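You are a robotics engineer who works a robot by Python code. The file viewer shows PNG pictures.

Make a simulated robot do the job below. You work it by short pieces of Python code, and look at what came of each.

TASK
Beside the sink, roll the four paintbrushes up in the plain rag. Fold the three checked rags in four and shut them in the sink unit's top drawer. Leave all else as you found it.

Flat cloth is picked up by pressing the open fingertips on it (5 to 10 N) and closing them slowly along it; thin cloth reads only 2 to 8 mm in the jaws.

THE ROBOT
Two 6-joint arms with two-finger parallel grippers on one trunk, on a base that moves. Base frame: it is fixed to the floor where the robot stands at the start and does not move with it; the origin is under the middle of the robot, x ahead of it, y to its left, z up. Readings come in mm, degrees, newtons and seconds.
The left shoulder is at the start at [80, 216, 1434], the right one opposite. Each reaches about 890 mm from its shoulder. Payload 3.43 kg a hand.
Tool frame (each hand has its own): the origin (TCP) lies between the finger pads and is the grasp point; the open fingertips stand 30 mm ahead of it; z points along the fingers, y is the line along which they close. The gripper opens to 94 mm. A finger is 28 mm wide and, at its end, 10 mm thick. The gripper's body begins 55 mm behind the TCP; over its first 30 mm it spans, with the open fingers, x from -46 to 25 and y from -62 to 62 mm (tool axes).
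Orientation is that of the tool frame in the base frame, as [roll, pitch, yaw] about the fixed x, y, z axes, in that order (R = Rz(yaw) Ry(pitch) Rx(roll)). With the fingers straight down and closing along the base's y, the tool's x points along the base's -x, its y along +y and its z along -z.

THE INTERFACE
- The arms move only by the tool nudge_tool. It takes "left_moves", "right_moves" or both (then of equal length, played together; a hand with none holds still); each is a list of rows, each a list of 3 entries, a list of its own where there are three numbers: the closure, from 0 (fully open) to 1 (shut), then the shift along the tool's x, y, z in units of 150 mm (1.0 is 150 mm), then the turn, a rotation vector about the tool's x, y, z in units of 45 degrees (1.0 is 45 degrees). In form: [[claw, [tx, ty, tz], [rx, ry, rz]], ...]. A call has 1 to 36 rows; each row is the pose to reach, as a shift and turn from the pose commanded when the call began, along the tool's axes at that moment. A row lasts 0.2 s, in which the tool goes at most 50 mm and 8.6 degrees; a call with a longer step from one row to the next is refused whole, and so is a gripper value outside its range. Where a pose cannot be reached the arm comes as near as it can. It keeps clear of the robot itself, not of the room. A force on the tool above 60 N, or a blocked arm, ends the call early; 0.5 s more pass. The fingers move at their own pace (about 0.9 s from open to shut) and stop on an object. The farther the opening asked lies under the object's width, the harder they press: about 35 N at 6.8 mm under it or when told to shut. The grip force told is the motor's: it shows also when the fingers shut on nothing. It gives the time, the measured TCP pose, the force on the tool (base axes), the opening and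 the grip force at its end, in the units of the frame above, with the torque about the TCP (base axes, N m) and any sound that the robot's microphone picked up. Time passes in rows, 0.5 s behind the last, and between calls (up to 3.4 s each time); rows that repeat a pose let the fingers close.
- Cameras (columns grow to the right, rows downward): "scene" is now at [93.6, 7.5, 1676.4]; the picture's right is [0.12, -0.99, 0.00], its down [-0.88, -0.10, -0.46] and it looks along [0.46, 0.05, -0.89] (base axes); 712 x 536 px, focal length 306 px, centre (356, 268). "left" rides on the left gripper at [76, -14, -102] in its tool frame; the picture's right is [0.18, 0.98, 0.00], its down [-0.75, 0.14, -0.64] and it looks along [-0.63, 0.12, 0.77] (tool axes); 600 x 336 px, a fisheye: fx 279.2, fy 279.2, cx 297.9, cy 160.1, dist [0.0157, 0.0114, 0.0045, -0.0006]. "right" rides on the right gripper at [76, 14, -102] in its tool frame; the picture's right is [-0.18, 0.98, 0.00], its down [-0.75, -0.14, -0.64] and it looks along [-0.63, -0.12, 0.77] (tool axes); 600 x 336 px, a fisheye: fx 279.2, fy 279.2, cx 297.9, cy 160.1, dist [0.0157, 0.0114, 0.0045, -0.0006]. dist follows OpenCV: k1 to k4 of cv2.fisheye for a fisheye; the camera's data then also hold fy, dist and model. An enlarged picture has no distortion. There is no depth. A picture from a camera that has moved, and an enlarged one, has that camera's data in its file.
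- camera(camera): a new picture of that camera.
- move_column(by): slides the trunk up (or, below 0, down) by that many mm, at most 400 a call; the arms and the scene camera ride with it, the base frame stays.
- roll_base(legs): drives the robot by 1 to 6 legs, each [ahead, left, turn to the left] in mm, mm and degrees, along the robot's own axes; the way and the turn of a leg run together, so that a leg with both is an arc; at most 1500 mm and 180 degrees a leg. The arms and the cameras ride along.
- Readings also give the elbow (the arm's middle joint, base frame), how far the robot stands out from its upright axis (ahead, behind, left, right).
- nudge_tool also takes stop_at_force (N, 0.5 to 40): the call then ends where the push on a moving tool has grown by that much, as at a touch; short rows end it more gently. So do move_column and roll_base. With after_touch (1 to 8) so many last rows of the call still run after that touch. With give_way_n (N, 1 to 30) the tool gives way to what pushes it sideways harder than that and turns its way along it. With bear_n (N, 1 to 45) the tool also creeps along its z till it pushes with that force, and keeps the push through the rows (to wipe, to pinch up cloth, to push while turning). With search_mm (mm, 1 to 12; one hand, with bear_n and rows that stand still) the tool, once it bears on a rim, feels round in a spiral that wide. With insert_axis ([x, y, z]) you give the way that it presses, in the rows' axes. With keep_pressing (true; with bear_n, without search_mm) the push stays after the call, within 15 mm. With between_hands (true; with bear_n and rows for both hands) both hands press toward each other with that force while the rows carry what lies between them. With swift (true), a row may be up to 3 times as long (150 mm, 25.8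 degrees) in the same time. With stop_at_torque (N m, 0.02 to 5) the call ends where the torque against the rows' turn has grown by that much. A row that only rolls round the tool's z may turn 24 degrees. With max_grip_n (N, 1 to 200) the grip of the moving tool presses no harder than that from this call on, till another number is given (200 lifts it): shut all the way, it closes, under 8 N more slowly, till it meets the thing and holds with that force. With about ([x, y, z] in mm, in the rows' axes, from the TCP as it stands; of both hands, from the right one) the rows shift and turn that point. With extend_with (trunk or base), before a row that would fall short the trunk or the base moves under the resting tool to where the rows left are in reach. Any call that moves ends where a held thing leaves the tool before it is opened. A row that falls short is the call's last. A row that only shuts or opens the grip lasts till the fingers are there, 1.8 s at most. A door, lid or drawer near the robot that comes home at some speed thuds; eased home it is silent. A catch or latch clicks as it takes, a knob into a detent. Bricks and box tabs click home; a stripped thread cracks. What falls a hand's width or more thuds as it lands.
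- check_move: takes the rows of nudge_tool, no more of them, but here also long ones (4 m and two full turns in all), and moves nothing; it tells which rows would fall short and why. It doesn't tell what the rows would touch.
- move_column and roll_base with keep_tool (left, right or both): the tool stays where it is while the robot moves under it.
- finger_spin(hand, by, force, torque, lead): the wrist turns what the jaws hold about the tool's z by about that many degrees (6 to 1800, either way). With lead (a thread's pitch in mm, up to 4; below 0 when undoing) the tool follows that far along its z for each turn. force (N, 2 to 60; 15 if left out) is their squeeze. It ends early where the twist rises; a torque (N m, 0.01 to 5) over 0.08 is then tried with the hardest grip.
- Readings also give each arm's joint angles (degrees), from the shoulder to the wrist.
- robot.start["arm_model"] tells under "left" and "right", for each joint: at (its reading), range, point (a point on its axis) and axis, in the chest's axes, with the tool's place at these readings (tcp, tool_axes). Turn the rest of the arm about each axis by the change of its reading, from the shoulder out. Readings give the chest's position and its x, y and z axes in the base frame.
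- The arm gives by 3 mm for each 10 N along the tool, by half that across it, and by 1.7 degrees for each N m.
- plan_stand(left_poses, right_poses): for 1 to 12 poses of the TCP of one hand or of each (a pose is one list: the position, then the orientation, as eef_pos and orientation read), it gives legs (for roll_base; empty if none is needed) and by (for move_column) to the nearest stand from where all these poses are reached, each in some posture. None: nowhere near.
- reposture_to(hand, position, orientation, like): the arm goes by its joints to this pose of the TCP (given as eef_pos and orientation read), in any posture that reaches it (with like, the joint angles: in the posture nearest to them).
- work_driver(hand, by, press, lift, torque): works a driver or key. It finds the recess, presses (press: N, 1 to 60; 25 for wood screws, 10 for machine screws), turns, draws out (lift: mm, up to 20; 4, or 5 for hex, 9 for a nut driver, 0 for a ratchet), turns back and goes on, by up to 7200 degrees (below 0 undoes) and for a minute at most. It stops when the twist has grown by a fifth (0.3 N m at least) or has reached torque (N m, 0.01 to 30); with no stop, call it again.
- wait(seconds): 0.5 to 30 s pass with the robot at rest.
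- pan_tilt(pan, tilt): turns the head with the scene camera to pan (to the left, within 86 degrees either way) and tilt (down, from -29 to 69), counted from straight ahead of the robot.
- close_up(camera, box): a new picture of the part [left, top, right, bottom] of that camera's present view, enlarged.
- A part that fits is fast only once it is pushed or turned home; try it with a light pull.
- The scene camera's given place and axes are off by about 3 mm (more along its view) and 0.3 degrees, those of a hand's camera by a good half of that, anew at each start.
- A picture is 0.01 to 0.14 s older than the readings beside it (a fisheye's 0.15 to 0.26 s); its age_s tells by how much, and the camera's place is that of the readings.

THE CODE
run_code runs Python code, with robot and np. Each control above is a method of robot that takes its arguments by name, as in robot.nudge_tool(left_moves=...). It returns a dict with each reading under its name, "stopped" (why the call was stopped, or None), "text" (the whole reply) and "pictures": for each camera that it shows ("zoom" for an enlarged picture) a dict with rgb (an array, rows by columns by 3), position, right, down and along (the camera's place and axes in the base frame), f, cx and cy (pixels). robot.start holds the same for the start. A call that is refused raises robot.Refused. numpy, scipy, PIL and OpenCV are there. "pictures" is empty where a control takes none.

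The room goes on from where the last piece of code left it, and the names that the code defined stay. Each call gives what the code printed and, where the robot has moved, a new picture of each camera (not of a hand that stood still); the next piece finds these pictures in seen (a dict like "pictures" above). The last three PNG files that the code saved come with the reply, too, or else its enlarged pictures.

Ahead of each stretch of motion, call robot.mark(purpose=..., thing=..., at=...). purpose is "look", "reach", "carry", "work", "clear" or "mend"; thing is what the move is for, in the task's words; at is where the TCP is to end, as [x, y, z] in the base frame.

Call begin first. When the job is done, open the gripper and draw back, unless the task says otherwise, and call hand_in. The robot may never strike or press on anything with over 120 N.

Request:
begin()

```text
The code runs in /workdir/runs/start0.
time: 0.0
left_eef_pos: [523.7, 336.1, 1001.5]
left_orientation: [180.0, 0.1, -179.9]
left_force: [0.0, 0.0, 0.0]
left_ft_torque: [0.0, 0.0, 0.0]
left_grip_width: 93.9
left_grasp_force: 0.0
left_joint angles: [15.2, 19.5, 0.0, 95.7, 0.0, -115.1, -15.0]
left_elbow: [231.0, 257.0, 1105.0]
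right_eef_pos: [378.4, -93.7, 918.9]
right_orientation: [179.9, 0.0, 180.0]
right_force: [0.0, 0.0, 0.0]
right_ft_torque: [0.0, 0.0, 0.0]
right_grip_width: 93.9
right_grasp_force: 0.0
right_joint angles: [-22.2, -4.7, 0.0, 111.2, 0.1, -106.4, 22.2]
right_elbow: [86.0, -213.0, 1070.0]
trunk travel left (down, up): [-765.0, 75.0]
robot x, y, heading: [2.4, 2.2, -0.2]
stands out: [570.0, 330.0, 400.0, 310.0]
chest position: [0.3, 0.1, 1433.6]
chest axes: [[1.0, 0.0, -0.0002], [0.0, 1.0, 0.0], [0.0002, 0.0, 1.0]]
head pan, tilt: [6.7, 62.5]
at 0 s; pictures: scene, right, left
```

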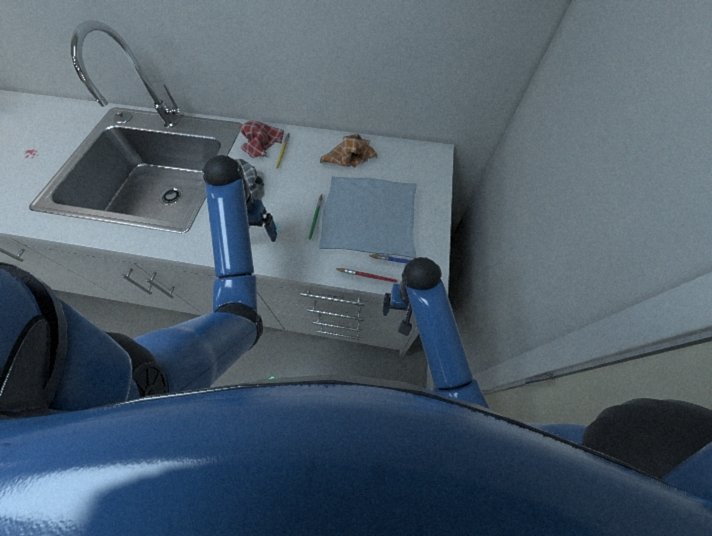

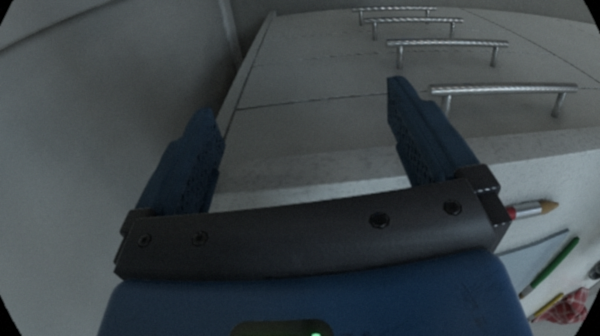

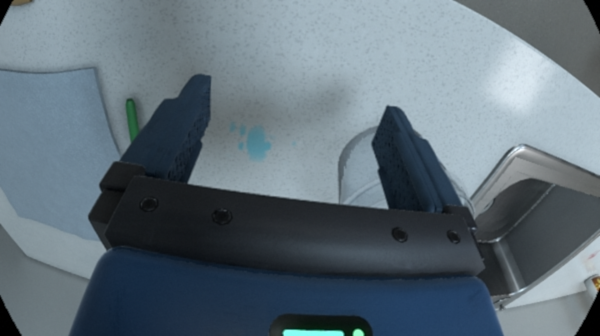

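```python
import numpy as np, json
from PIL import Image
s=robot.start
for k,v in s.items():
    if k not in('pictures','text'): print(k,v)
for c,p in s['pictures'].items():
    print(c,{k:v for k,v in p.items() if k!='rgb'})
r=robot.close_up(camera='scene',box=[200,100,470,300])
print(r['text'])
z=r['pictures']['zoom']; print({k:v for k,v in z.items() if k!='rgb'}, z['rgb'].shape)
r=robot.close_up(camera='scene',box=[260,230,460,380])
r=robot.close_up(camera='scene',box=[210,105,390,225])
```

```text
stopped None
time 0.0
left_eef_pos [523.7, 336.1, 1001.5]
left_orientation [180.0, 0.1, -179.9]
left_force [0.0, 0.0, 0.0]
left_ft_torque [0.0, 0.0, 0.0]
left_grip_width 93.9
left_grasp_force 0.0
left_joint angles [15.2, 19.5, 0.0, 95.7, 0.0, -115.1, -15.0]
left_elbow [231.0, 257.0, 1105.0]
right_eef_pos [378.4, -93.7, 918.9]
right_orientation [179.9, 0.0, 180.0]
right_force [0.0, 0.0, 0.0]
right_ft_torque [0.0, 0.0, 0.0]
right_grip_width 93.9
right_grasp_force 0.0
right_joint angles [-22.2, -4.7, 0.0, 111.2, 0.1, -106.4, 22.2]
right_elbow [86.0, -213.0, 1070.0]
trunk travel left (down, up) [-765.0, 75.0]
robot x, y, heading [2.4, 2.2, -0.2]
stands out [570.0, 330.0, 400.0, 310.0]
chest position [0.3, 0.1, 1433.6]
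chest axes [[1.0, 0.0, -0.0002], [0.0, 1.0, 0.0], [0.0002, 0.0, 1.0]]
head pan, tilt [6.7, 62.5]
arm_model {'left': {'at': [15.2, 19.54, 0.0, 95.73, 0.0, -115.14, -15.05], 'range': [[-107.0, 107.0], [-66.0, 124.0], [0.0, 0.0], [2.0, 147.0], [-164.0, 164.0], [-115.0, 115.0], [-172.0, 172.0]], 'point': [[79.7, 215.6, 102.1], [79.7, 215.6, 0.2], [114.8, 225.1, -102.2], [230.4, 256.5, -328.9], [334.4, 284.7, -319.0], [522.8, 335.9, -226.7], [523.0, 336.0, -296.7]], 'axis': [[-0.0002, 0.0, 1.0], [0.2621, -0.965, 0.0], [0.0, 0.0, 0.0], [0.2621, -0.965, 0.0], [-0.8726, -0.237, -0.4271], [0.2621, -0.965, 0.0001], [-0.0024, -0.0006, 1.0]], 'slides': [False, False, False, False, False, False, False], 'tcp': [523.3, 336.0, -431.7], 'tool_axes': [[-1.0, -0.0026, -0.0024], [-0.0026, 1.0, 0.0006], [0.0024, 0.0006, -1.0]]}, 'right': {'at': [-22.19, -4.74, 0.0, 111.22, 0.06, -106.43, 22.23], 'range': [[-107.0, 107.0], [-66.0, 124.0], [0.0, 0.0], [2.0, 147.0], [-164.0, 164.0], [-115.0, 115.0], [-172.0, 172.0]], 'point': [[79.7, -215.7, 102.1], [79.7, -215.7, 0.2], [71.4, -219.1, -108.1], [86.2, -213.1, -364.0], [186.2, -172.3, -370.7], [377.9, -94.1, -309.4], [377.9, -94.0, -379.4]], 'axis': [[0.0002, 0.0, -1.0], [0.3777, -0.9259, 0.0], [0.0, 0.0, 0.0], [0.3777, -0.9259, 0.0], [0.8878, 0.3621, 0.2839], [0.3779, -0.9258, -0.001], [0.0006, 0.0013, -1.0]], 'slides': [False, False, False, False, False, False, False], 'tcp': [378.0, -93.8, -514.4], 'tool_axes': [[-1.0, 0.0005, -0.0006], [0.0005, 1.0, 0.0013], [0.0006, 0.0013, -1.0]]}}
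scene {'position': array([  93.6,    7.5, 1676.4]), 'right': array([ 0.117 , -0.9931,  0.    ]), 'down': array([-0.8811, -0.1038, -0.4614]), 'along': array([ 0.4582,  0.054 , -0.8872]), 'f': 305.7, 'cx': 356.0, 'cy': 268.0, 'age_s': 0.09}
right {'position': array([ 302.4,  -80.1, 1021. ]), 'right': array([0.1844, 0.9828, 0.0017]), 'down': array([ 0.753 , -0.1424,  0.6424]), 'along': array([ 0.6316, -0.1172, -0.7663]), 'f': 279.2, 'cx': 297.9, 'cy': 160.1, 'fy': 279.2, 'dist': array([ 0.0157,  0.0114,  0.0045, -0.0006]), 'model': 'fisheye', 'age_s': 0.199}
left {'position': array([ 447.4,  321.3, 1104.3]), 'right': array([-0.1867,  0.9824,  0.    ]), 'down': array([0.7514, 0.1428, 0.6442]), 'along': array([ 0.6329,  0.1203, -0.7649]), 'f': 279.2, 'cx': 297.9, 'cy': 160.1, 'fy': 279.2, 'dist': array([ 0.0157,  0.0114,  0.0045, -0.0006]), 'model': 'fisheye', 'age_s': 0.193}
2.64 times; it has an f, cx and cy of its own
{'position': array([  93.6,    7.5, 1676.4]), 'right': array([ 0.117 , -0.9931,  0.    ]), 'down': array([-0.8811, -0.1038, -0.4614]), 'along': array([ 0.4582,  0.054 , -0.8872]), 'f': 806.0, 'cx': 411.4, 'cy': 447.3, 'age_s': 0.09} (536, 712, 3)
at 0 s; pictures: 002_zoom.png, 003_zoom.png, 004_zoom.png
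```

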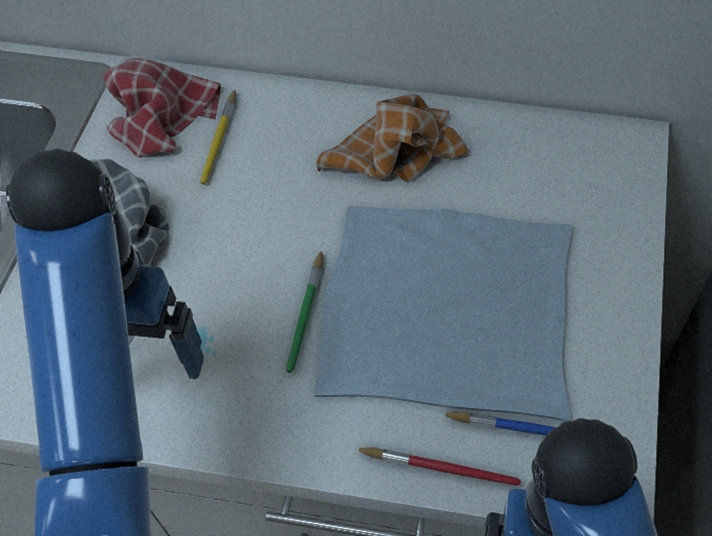

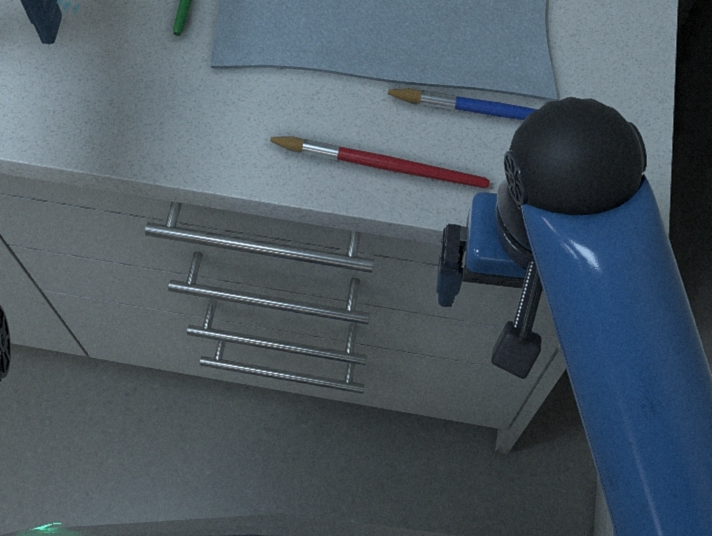

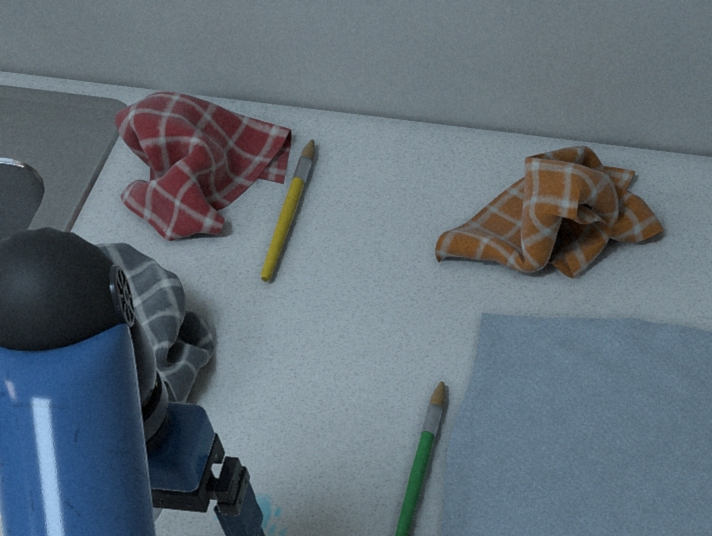

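```python
import cv2
from scipy.spatial.transform import Rotation as Ro
np.set_printoptions(precision=1,suppress=True)
def ray(p,u,v):
    if p.get('model')=='fisheye':
        K=np.array([[p['f'],0,p['cx']],[0,p['fy'],p['cy']],[0,0,1.]])
        x,y=cv2.fisheye.undistortPoints(np.array([[[u,v]]],float),K,np.array(p['dist'],float).reshape(4,1))[0,0]
    else:
        x=(u-p['cx'])/p['f']; y=(v-p['cy'])/p['f']
    d=x*np.array(p['right'])+y*np.array(p['down'])+np.array(p['along'])
    return np.array(p['position'],float),d/np.linalg.norm(d)
def onz(p,u,v,z):
    o,d=ray(p,u,v); return o+d*(z-o[2])/d[2]
def proj(p,P):
    P=np.array(P,float); q=P-np.array(p['position'])
    c=np.array([q@np.array(p['right']),q@np.array(p['down']),q@np.array(p['along'])])
    if p.get('model')=='fisheye':
        r=np.hypot(c[0],c[1]); th=np.arctan2(r,c[2]); k=p['dist']
        td=th*(1+k[0]*th**2+k[1]*th**4+k[2]*th**6+k[3]*th**8)
        return np.array([p['cx']+p['f']*td*c[0]/r,p['cy']+p['fy']*td*c[1]/r])
    return np.array([p['cx']+p['f']*c[0]/c[2],p['cy']+p['f']*c[1]/c[2]])
def tri(obs):
    A=np.zeros((3,3));b=np.zeros(3);R=[]
    for p,u,v in obs:
        o,d=ray(p,u,v);M=np.eye(3)-np.outer(d,d);A+=M;b+=M@o;R.append((o,M))
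    X=np.linalg.solve(A,b)
    return X,[round(float(np.linalg.norm(M@(X-o))),1) for o,M in R]
P0={c:robot.camera(camera=c)['pictures'][c] for c in('scene','left','right')}
for c in('left','right'):
    Image.fromarray(P0[c]['rgb']).resize((1500,840),Image.BICUBIC).save(f'{c}0.png')
Image.fromarray(P0['scene']['rgb']).crop((0,60,480,400)).resize((1440,1020),Image.BICUBIC).save('scene0.png')
```

```text
at 0 s; pictures: left0.png, right0.png, scene0.png
```

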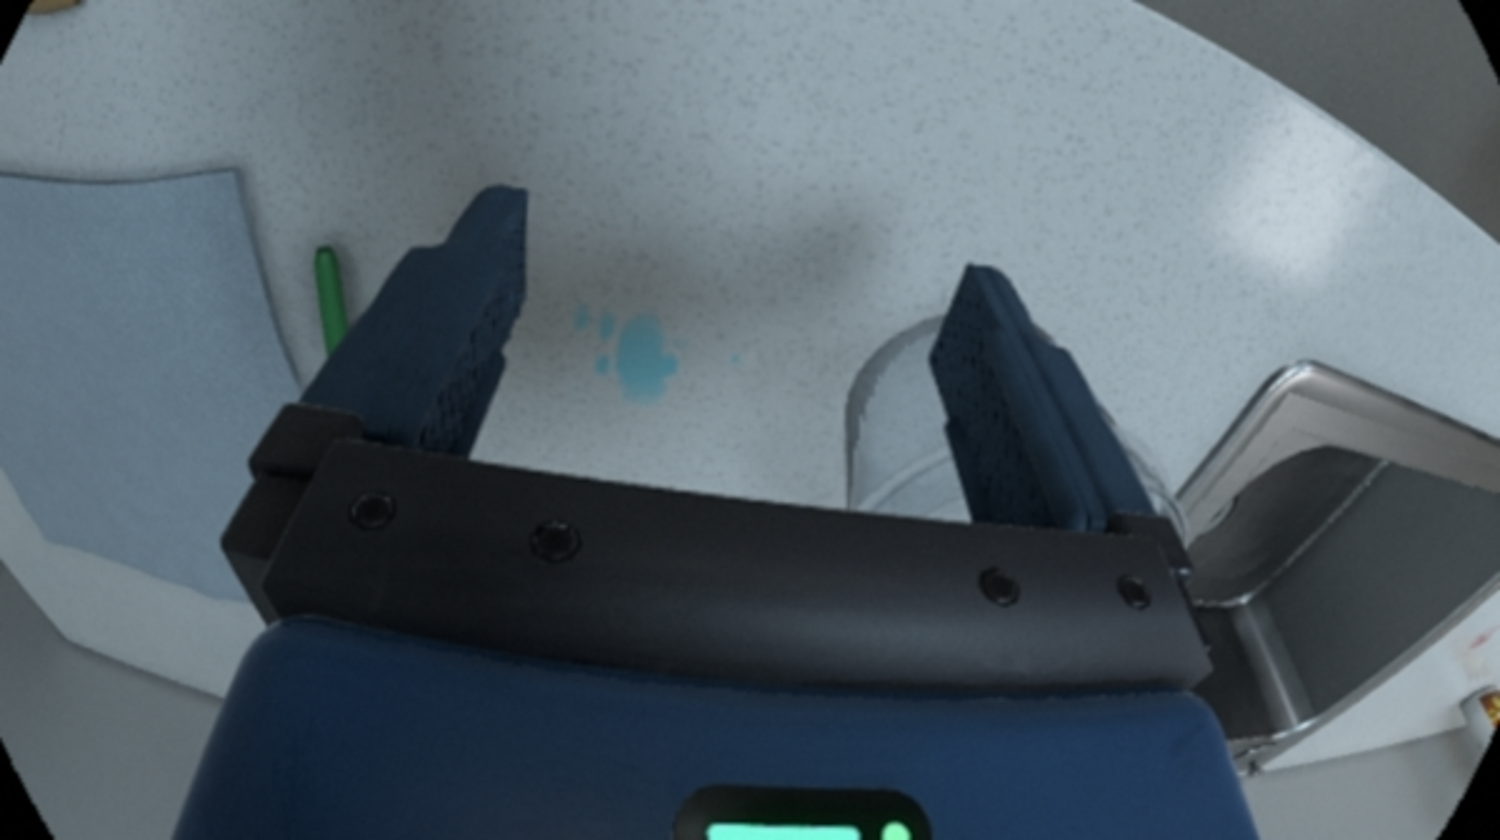

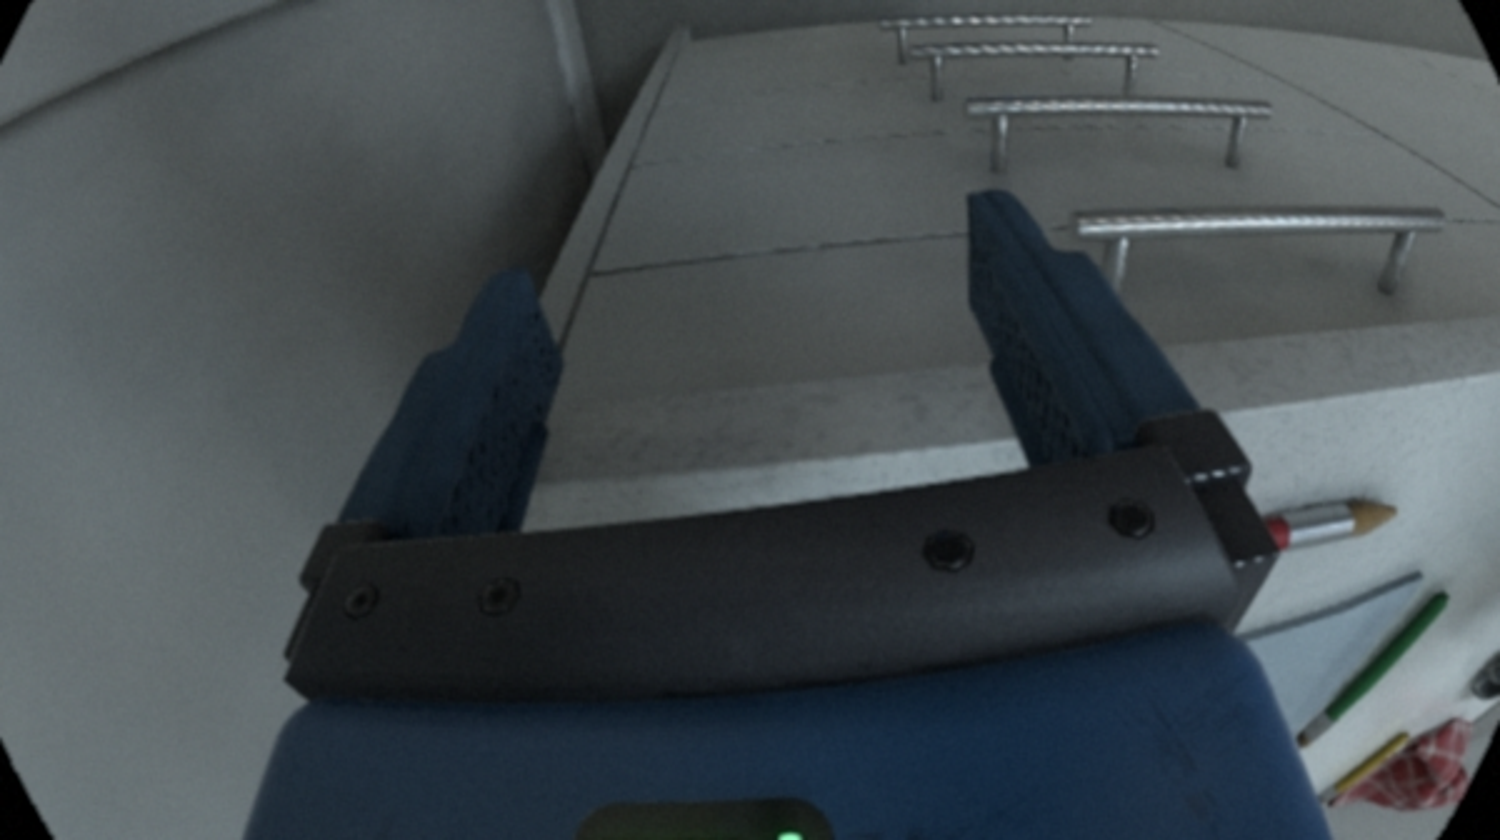

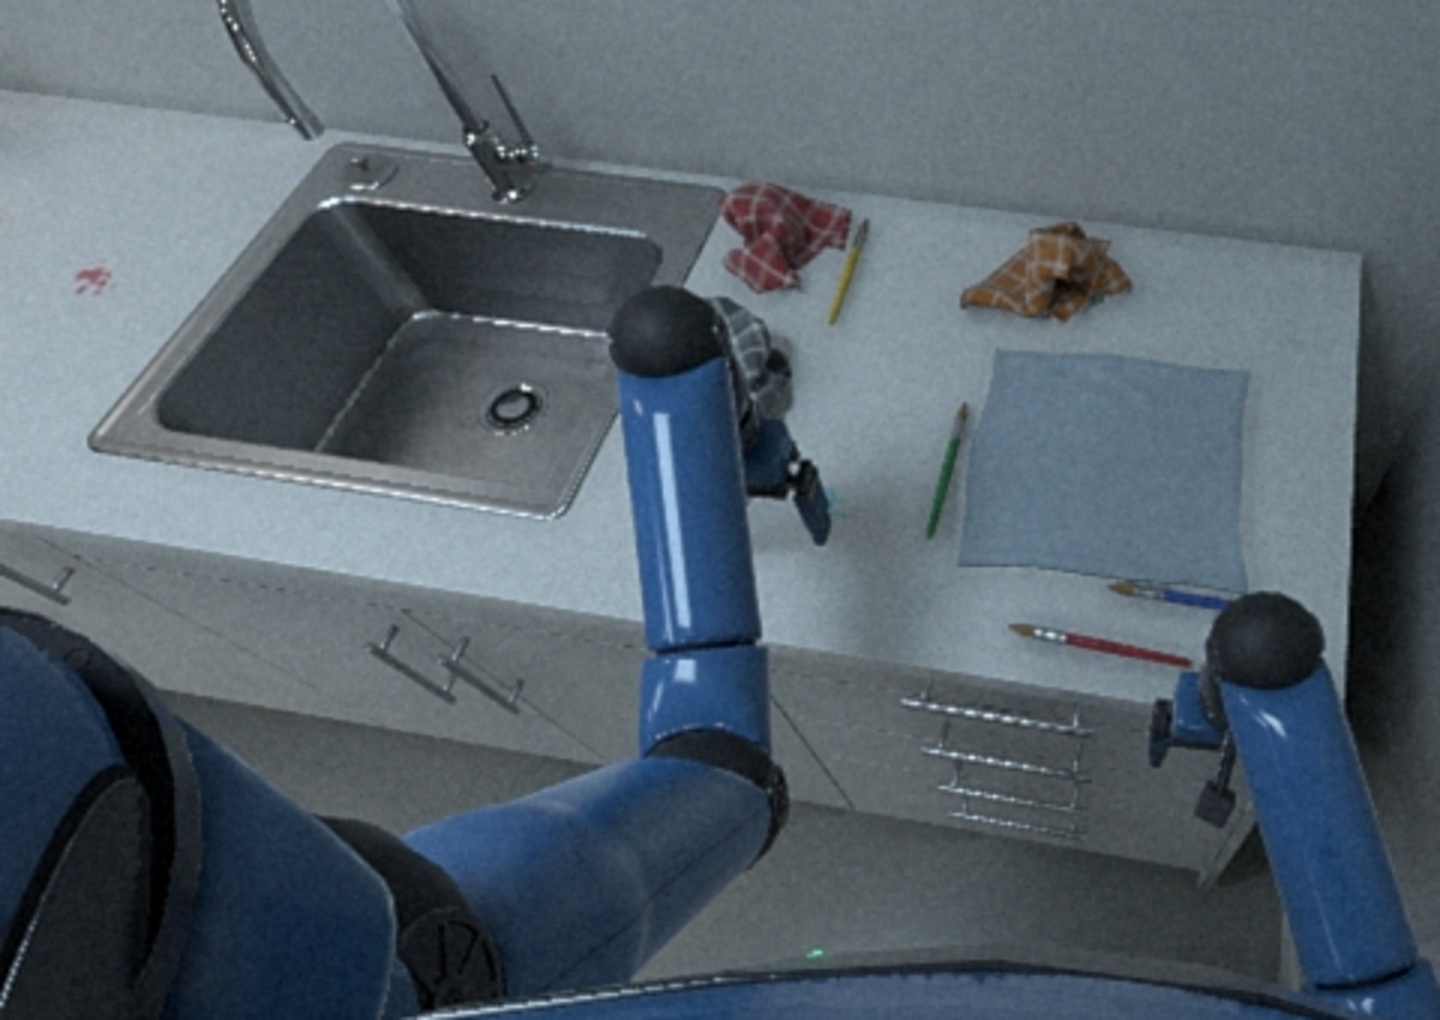

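```python
S,L,R=P0['scene'],P0['left'],P0['right']
def s0(u,v): return (S,u/3-0.33,v/3+60-0.33)
def l0(u,v): return (L,u/2.5-0.3,v/2.5-0.3)
def r0(u,v): return (R,u/2.5-0.3,v/2.5-0.3)
print('rag corner',tri([s0(960,565),l0(238,172),r0(1420,575)]))
print('green end',tri([s0(930,537),l0(325,250),r0(1442,597)]))
print('red tip',tri([s0(1010,627),r0(1395,511)]))
print('green tip',tri([s0(964,403),r0(1301,745)]))
print('sink corner',tri([s0(558,517),l0(1305,362)]))
print('handle L',tri([s0(902,702),r0(1443,220)]))
print('handle R',tri([s0(1091,732),r0(1075,226)]))
print('handle2 L',tri([s0(922,749),r0(1271,110)]))
print('handle2 R',tri([s0(1089,779),r0(967,108)]))
print('rag corner far right',tri([s0(1249,372),l0(45,540)]))
print('counter corner',tri([s0(1361,254),l0(68,640)]))
```

```text
rag corner (array([539.1, 166.8, 914. ]), [0.9, 0.4, 0.5])
green end (array([565.5, 200.2, 916.6]), [1.2, 1.2, 0.3])
red tip (array([476.6, 108.5, 917. ]), [0.7, 0.7])
green tip (array([736.2, 197.5, 917.3]), [1.9, 1.9])
sink corner (array([534.7, 560.3, 930.8]), [3.2, 3.2])
handle L (array([433. , 219.8, 807.3]), [1.1, 1.1])
handle R (array([429.4,  24.7, 792.2]), [0.8, 0.8])
handle2 L (array([434.2, 220.4, 660.8]), [1.8, 1.8])
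handle2 R (array([427.8,  23.5, 642.7]), [0.9, 0.9])
rag corner far right (array([ 815.7, -104.4,  918.9]), [0.1, 0.1])
counter corner (array([1023.8, -232.9,  911.7]), [0.2, 0.2])
at 0 s; pictures: none, as the robot has not moved
```

```python
from PIL import ImageDraw
ZC=912.
def projN(p,P):
    q=P-np.array(p['position']); c=np.stack([q@np.array(p['right']),q@np.array(p['down']),q@np.array(p['along'])],-1)
    if p.get('model')=='fisheye':
        r=np.hypot(c[...,0],c[...,1])+1e-9; th=np.arctan2(r,c[...,2]); k=p['dist']
        td=th*(1+k[0]*th**2+k[1]*th**4+k[2]*th**6+k[3]*th**8)
        return p['cx']+p['f']*td*c[...,0]/r,p['cy']+p['fy']*td*c[...,1]/r
    return p['cx']+p['f']*c[...,0]/c[...,2],p['cy']+p['f']*c[...,1]/c[...,2]
def ortho(ps,x0,x1,y0,y1,z,sc=1.5,name=None,grid=50,gain=1.25):
    # picture: up = +x, left = +y
    H=int((x1-x0)*sc);W=int((y1-y0)*sc)
    X,Y=np.meshgrid(x1-(np.arange(H)+.5)/sc,y1-(np.arange(W)+.5)/sc,indexing='ij')
    P=np.stack([X,Y,np.full_like(X,z)],-1)
    out=np.zeros((H,W,3),np.uint8)
    if isinstance(ps,dict): ps=[ps]
    for p in ps:
        u,v=projN(p,P); h,w=p['rgb'].shape[:2]
        m=(u>=0)&(u<w-1)&(v>=0)&(v<h-1)
        im=cv2.remap(np.ascontiguousarray(p['rgb']),u.astype(np.float32),v.astype(np.float32),cv2.INTER_CUBIC)
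        out[m]=im[m]
    raw=out.copy()
    out=np.clip(out.astype(float)*gain,0,255).astype(np.uint8)
    I=Image.fromarray(out).convert('RGBA'); O=Image.new('RGBA',I.size,(0,0,0,0)); D=ImageDraw.Draw(O)
    if grid:
        for x in range(int(np.ceil(x0/grid))*grid,int(x1)+1,grid):
            D.line([(0,(x1-x)*sc),(W,(x1-x)*sc)],fill=(255,255,0,70)); D.text((2,(x1-x)*sc),str(x),fill=(255,255,0,255))
        for y in range(int(np.ceil(y0/grid))*grid,int(y1)+1,grid):
            D.line([((y1-y)*sc,0),((y1-y)*sc,H)],fill=(255,255,0,70)); D.text(((y1-y)*sc+2,2),str(y),fill=(255,255,0,255))
    I=Image.alpha_composite(I,O).convert('RGB')
    if name: I.save(name)
    return raw
def zoomw(x0,x1,y0,y1,z=ZC,cam='scene'):
    p=robot.camera(camera=cam)['pictures'][cam]
    pts=np.array([proj(p,[x,y,z]) for x in(x0,x1) for y in(y0,y1)])
    a=pts.min(0)-3;b=pts.max(0)+3
    h,w=p['rgb'].shape[:2]
    box=[int(max(0,a[0])),int(max(0,a[1])),int(min(w,b[0])),int(min(h,b[1]))]
    return robot.close_up(camera=cam,box=box)['pictures']['zoom']
def smap(x0=400,x1=1060,y0=-260,y1=620,z=ZC,sc=1.5,name='map.png',nx=2,ny=2,grid=50):
    ps=[robot.camera(camera='scene')['pictures']['scene']]
    xs=np.linspace(x0,x1,nx+1);ys=np.linspace(y0,y1,ny+1)
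    for i in range(nx):
        for j in range(ny):
            ps.append(zoomw(xs[i],xs[i+1],ys[j],ys[j+1],z))
    ortho(ps,x0,x1,y0,y1,z,sc,name,grid); return ps
ps0=smap()
ortho(L,400,900,0,700,ZC,1.5,'mapL.png');
```

```text
at 0 s; pictures: map.png, mapL.png
```

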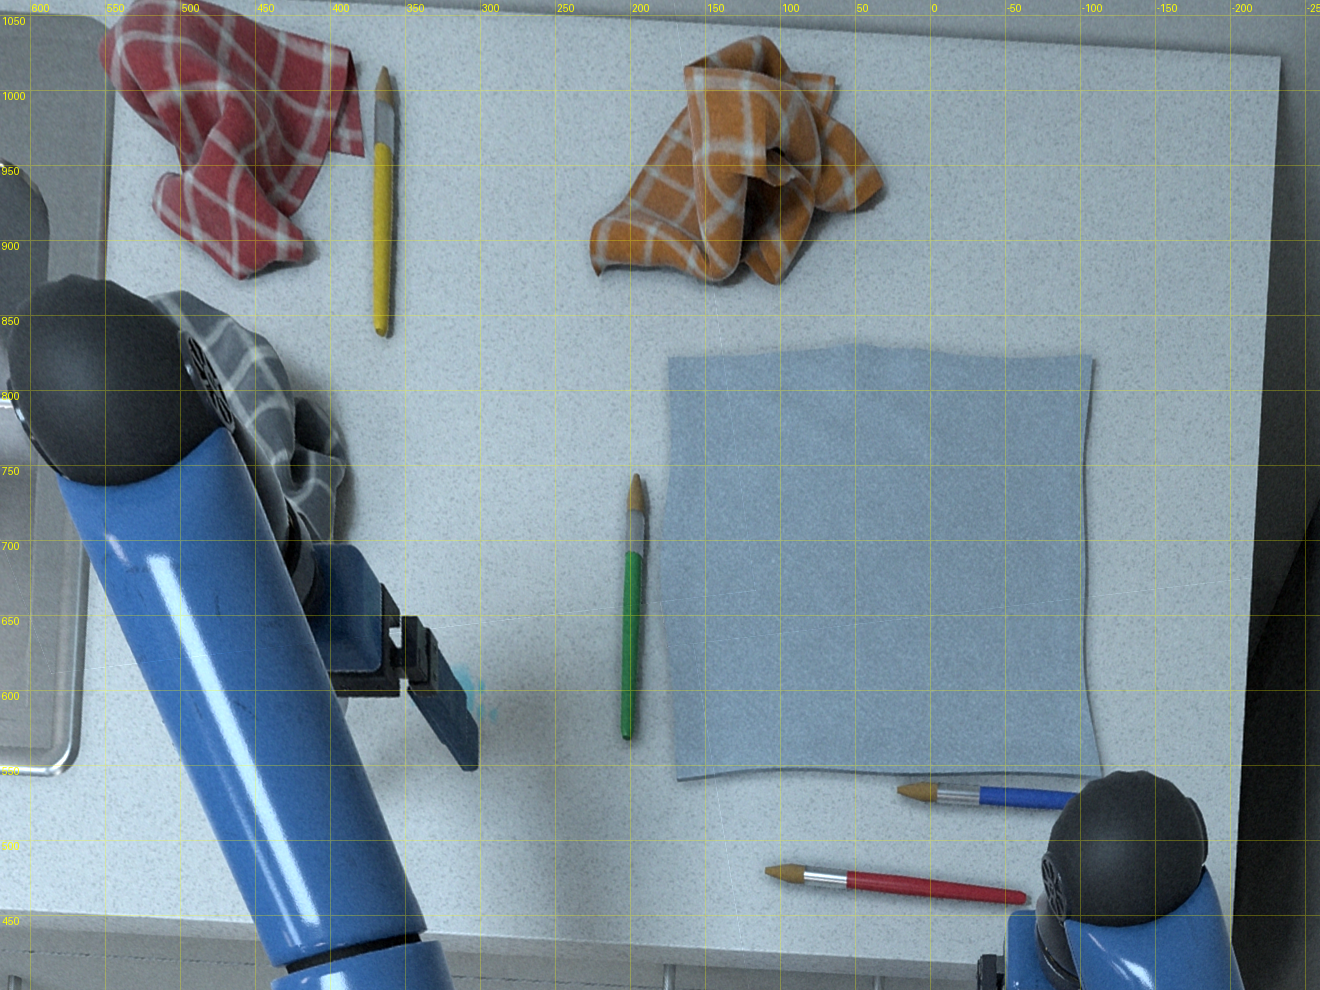

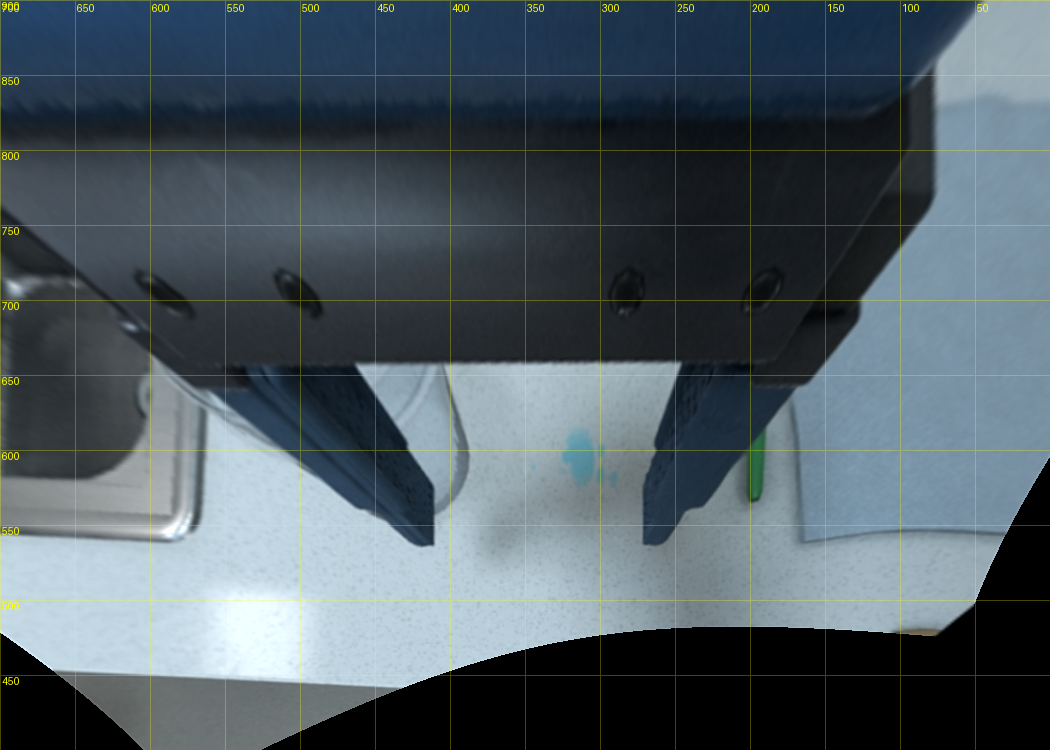

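```python
def zsave(box,name,cam='scene',gain=1.4,up=1.6):
    z=robot.close_up(camera=cam,box=box)['pictures']['zoom']
    im=Image.fromarray(np.clip(z['rgb']*float(gain),0,255).astype(np.uint8))
    im.resize((int(im.width*up),int(im.height*up)),Image.BICUBIC).save(name); return z
zO=zsave([310,122,390,182],'zO.png'); zR=zsave([225,110,305,170],'zR.png')
AM=robot.start['arm_model']
def fk(h,q,full=False):
    m=AM[h]; T=np.eye(4); pts=[]
    for i in range(7):
        p=np.array(m['point'][i]); pts.append((T@np.r_[p,1])[:3])
        a=np.array(m['axis'][i])
        if np.linalg.norm(a)<.5: continue
        Rm=Ro.from_rotvec(a/np.linalg.norm(a)*np.radians(q[i]-m['at'][i])).as_matrix()
        A=np.eye(4);A[:3,:3]=Rm;A[:3,3]=p-Rm@p; T=T@A
    p=(T@np.r_[m['tcp'],1])[:3]; Rm=T[:3,:3]@np.array(m['tool_axes']).T
    return (p,Rm,np.array(pts)) if full else (p,Rm)
from scipy.optimize import least_squares
def ik(h,p,Rm,chest,q0=None):
    m=AM[h]; idx=[0,1,3,4,5,6]; rg=np.array(m['range'])[idx]
    q0=np.array(m['at'] if q0 is None else q0,float)
    def f(x):
        q=np.zeros(7);q[idx]=x; a,B=fk(h,q)
        return np.r_[a+chest-p,200*Ro.from_matrix(B@Rm.T).as_rotvec()]
    s=least_squares(f,np.clip(q0[idx],rg[:,0]+.5,rg[:,1]-.5),bounds=(rg[:,0],rg[:,1]),max_nfev=60)
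    q=np.zeros(7);q[idx]=s.x
    return q,float(np.linalg.norm(s.fun))
RD=np.diag([-1.,1,-1])
def ori(yaw=0,fwd=0,left=0):
    # fingers down, closing along y; yaw about z; then fingers tipped forward (+x) / to the left (+y)
    return Ro.from_euler('x',left,degrees=True).as_matrix()@Ro.from_euler('y',-fwd,degrees=True).as_matrix()@Ro.from_euler('z',yaw,degrees=True).as_matrix()@RD
pp=np.array(AM['left']['point']); print('upper',np.linalg.norm(pp[3]-pp[1]),'fore',np.linalg.norm(pp[5]-pp[3]))
for cz in(1509,1434,1350,1280):
  for fwd in(-40,-20,0,20,45):
    ok=[x for x in range(250,1000,25) if ik('left',np.array([x,216,940.]),ori(0,fwd),np.array([0,0,cz]),[0,30,0,70,0,-90,0])[1]<1]
    print(cz,fwd,(ok[0],ok[-1]) if ok else None)
zW=zsave([380,150,712,420],'zW.png',up=1.2)
```

```text
upper 364.26653703023555 fore 319.76078558822684
1509 -40 (475, 475)
1509 -20 (250, 575)
1509 0 (250, 650)
1509 20 (250, 700)
1509 45 (250, 750)
1434 -40 None
1434 -20 (550, 625)
1434 0 (250, 700)
1434 20 (250, 750)
1434 45 (250, 800)
1350 -40 None
1350 -20 (650, 650)
1350 0 (600, 725)
1350 20 (325, 775)
1350 45 (250, 850)
1280 -40 None
1280 -20 (675, 675)
1280 0 (675, 750)
1280 20 (525, 800)
1280 45 (425, 875)
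at 0 s; pictures: zO.png, zR.png, zW.png
```

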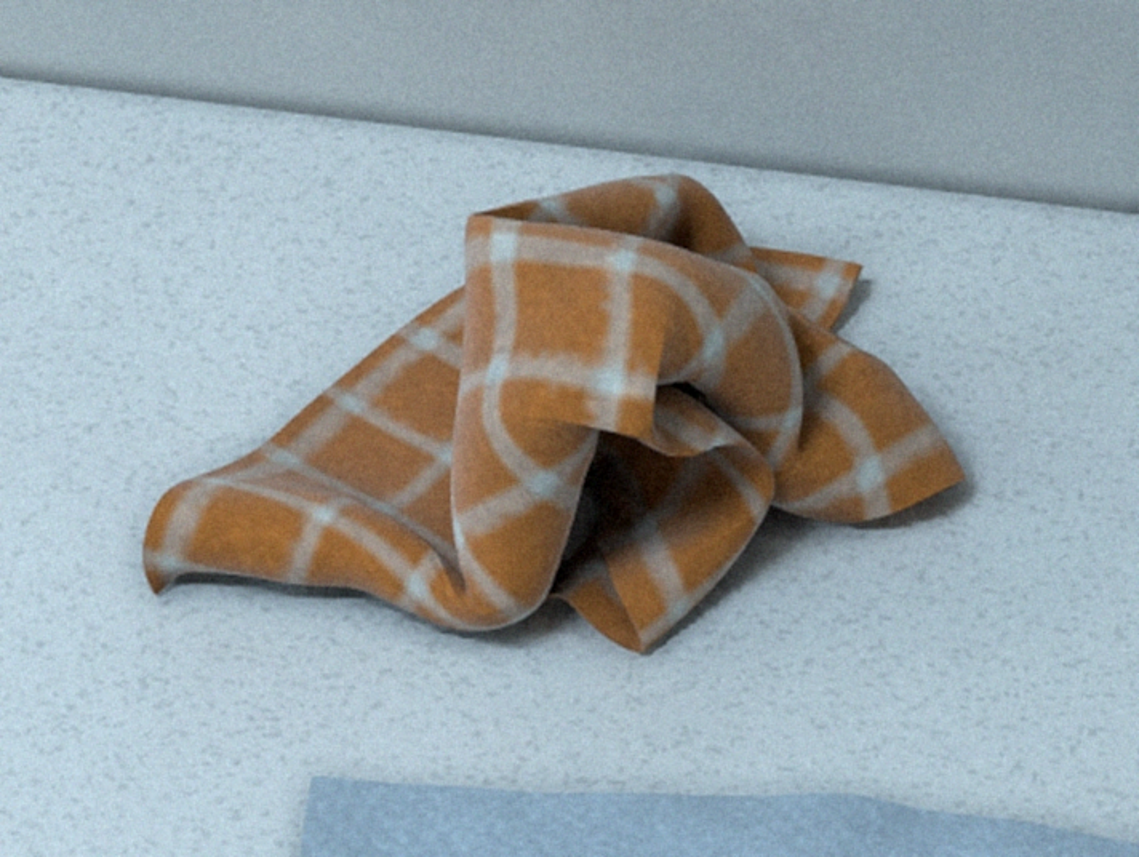

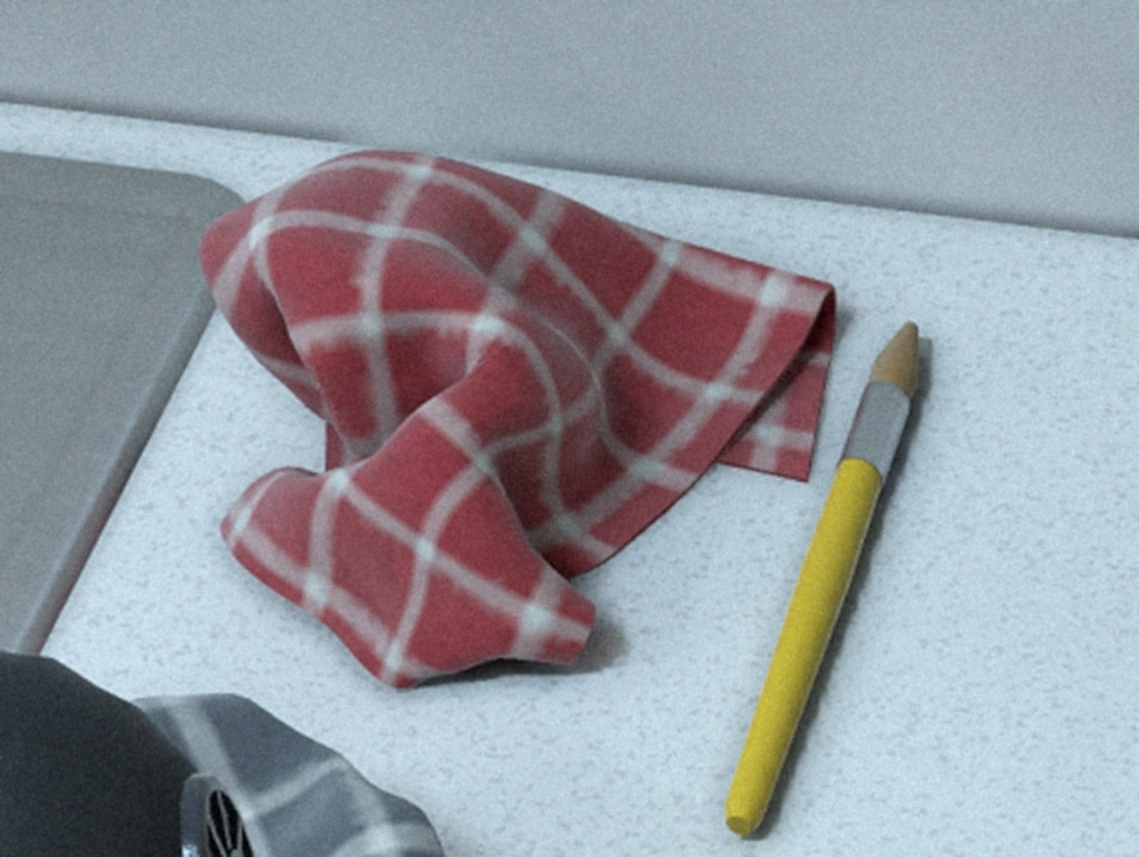

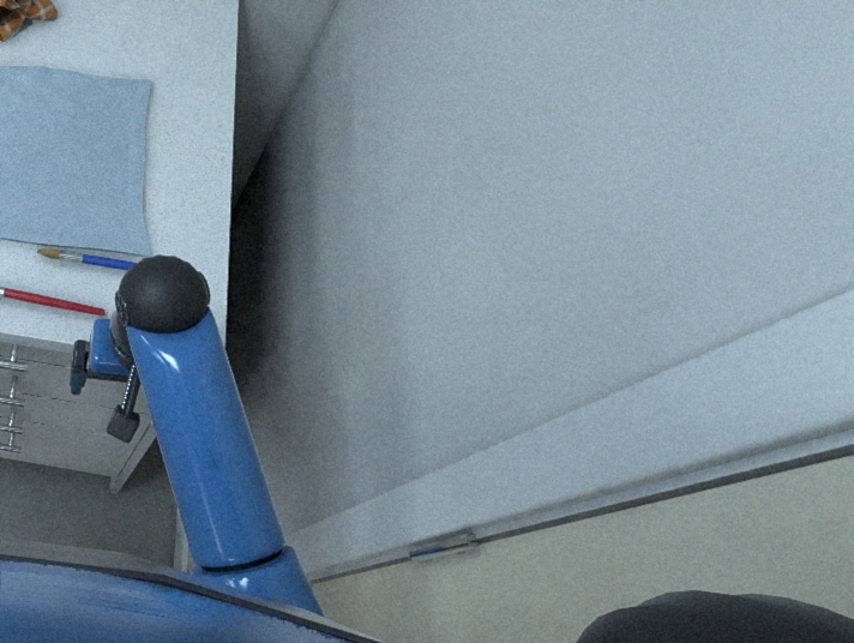

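```python
print('room corner floor',onz(S,456,232,0)); 
print('wall',[onz(S,u,v,0) for u,v in[(449,380),(447,350)]])
print('cabinet foot',onz(S,402,355,0), onz(R,685/2.5,30/2.5,0))
for z in(200,300,400): print('base front',z,onz(S,271,378,z),onz(S,370,379,z))
zB=zsave([200,330,470,420],'zB.png',gain=2.2)
# door frame line & wall
print(tri([s0(1203,885),r0(685,30)]))
zD=zsave([270,270,430,370],'zD.png',gain=1.8)
print(robot.plan_stand(left_poses=[[920,366,945,180,-25,180]]))
```

```text
room corner floor [1301.8 -513.1    0. ]
wall [array([ 365. , -446.7,    0. ]), array([ 519.2, -439.3,   -0. ])]
cabinet foot [ 464.  -198.2    0. ] [ 458.3 -193.4    0. ]
base front 200 [245.9 417.9 200. ] [294.7 -33.3 200. ]
base front 300 [235.6 390.1 300. ] [281.  -30.6 300. ]
base front 400 [225.2 362.3 400. ] [267.4 -27.8 400. ]
(array([ 440.5, -180. ,  109.6]), [1.9, 1.9])
{'stopped': None, 'text': 'legs: None\nby: None', 'legs': None, 'by': None, 'pictures': {}}
at 0 s; pictures: scene, zB.png, zD.png
```

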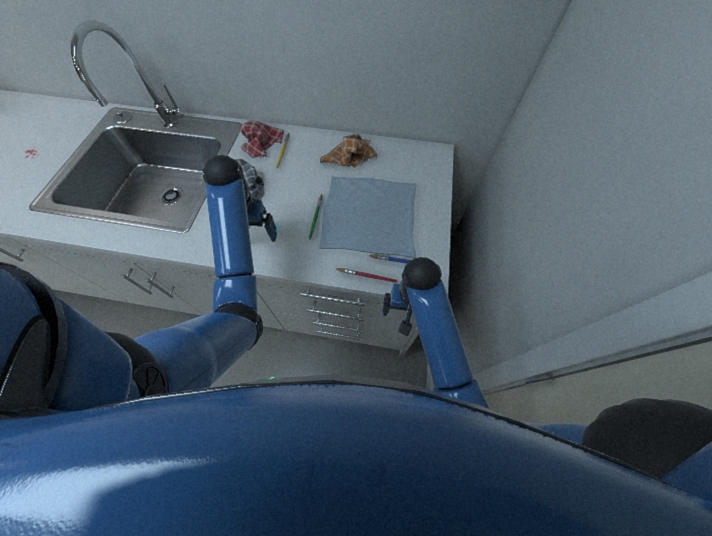

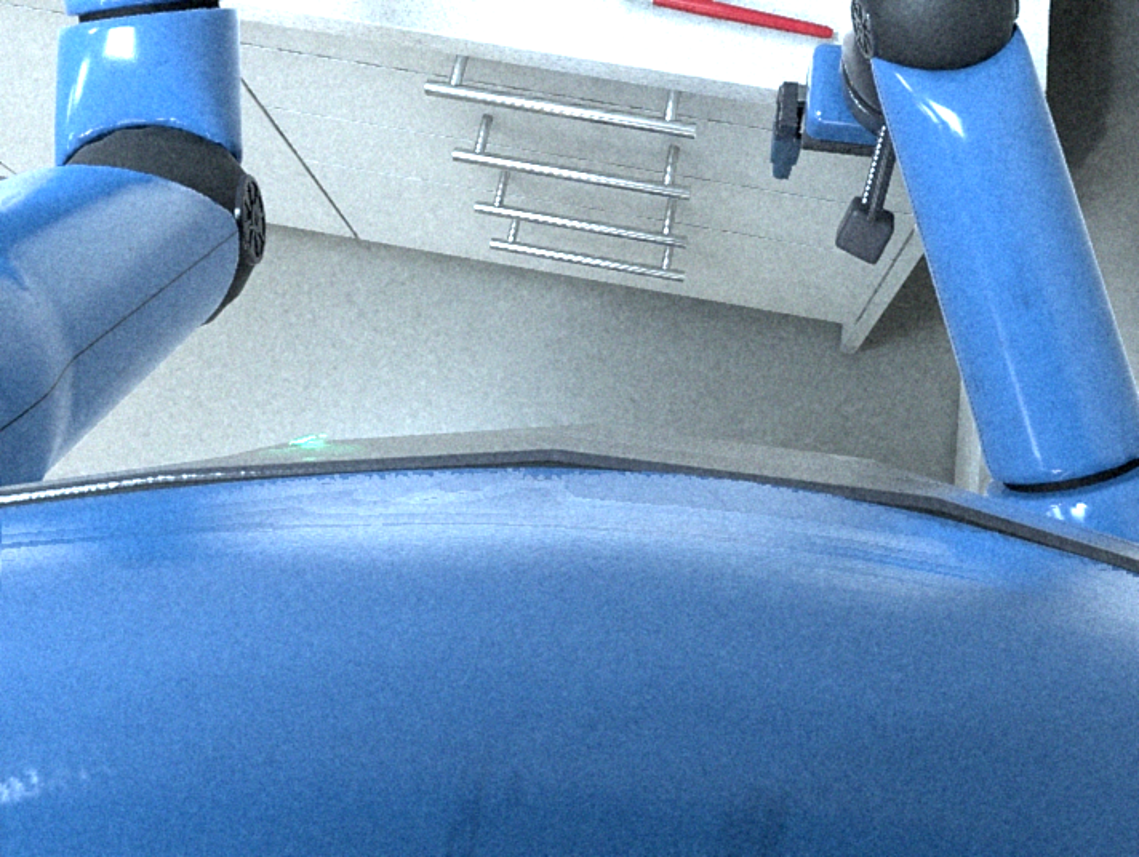

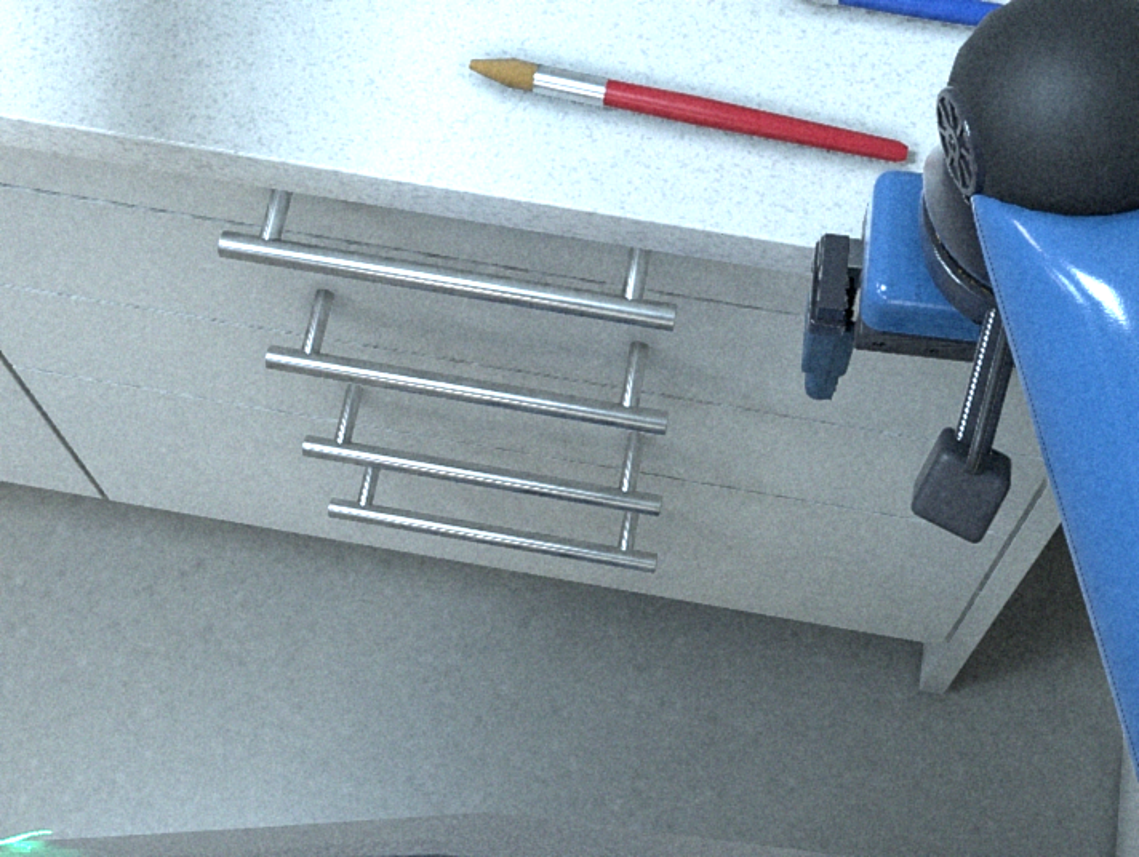

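```python
def eul(Rm): return [float(a) for a in Ro.from_matrix(Rm).as_euler('xyz',degrees=True)]
print(eul(ori(0,25)), ori(0,25)[:,2])
for x,fw in[(760,0),(800,0),(840,0),(880,0),(920,0),(860,25),(900,25),(940,25),(980,25),(950,45),(1000,45),(1050,45)]:
    r=robot.plan_stand(left_poses=[[x,300,945]+eul(ori(0,fw))]); print(x,fw,r['legs'],r['by'])
```

```text
[180.0, 24.999999999999996, 180.0] [ 0.4  0.  -0.9]
760 0 [[75.0, 0.0, 0.0], [0.0, 0.0, -30.0]] -100.0
800 0 [[75.0, 75.0, 0.0], [0.0, 0.0, -30.0]] -100.0
840 0 [[150.0, 300.0, 0.0], [0.0, 0.0, -30.0]] -100.0
880 0 [[150.0, 300.0, 0.0], [0.0, 0.0, -30.0]] -100.0
920 0 [[150.0, 375.0, 0.0], [0.0, 0.0, -60.0]] -100.0
860 25 [[75.0, 75.0, 0.0], [0.0, 0.0, -30.0]] -200.0
900 25 [[150.0, 300.0, 0.0], [0.0, 0.0, -30.0]] -100.0
940 25 [[150.0, 300.0, 0.0], [0.0, 0.0, -30.0]] -300.0
980 25 [[150.0, 375.0, 0.0], [0.0, 0.0, -60.0]] -200.0
950 45 [[75.0, 75.0, 0.0], [0.0, 0.0, -30.0]] -300.0
1000 45 [[150.0, 300.0, 0.0], [0.0, 0.0, -30.0]] -300.0
1050 45 [[150.0, 375.0, 0.0], [0.0, 0.0, -60.0]] -300.0
at 0 s; pictures: scene
```

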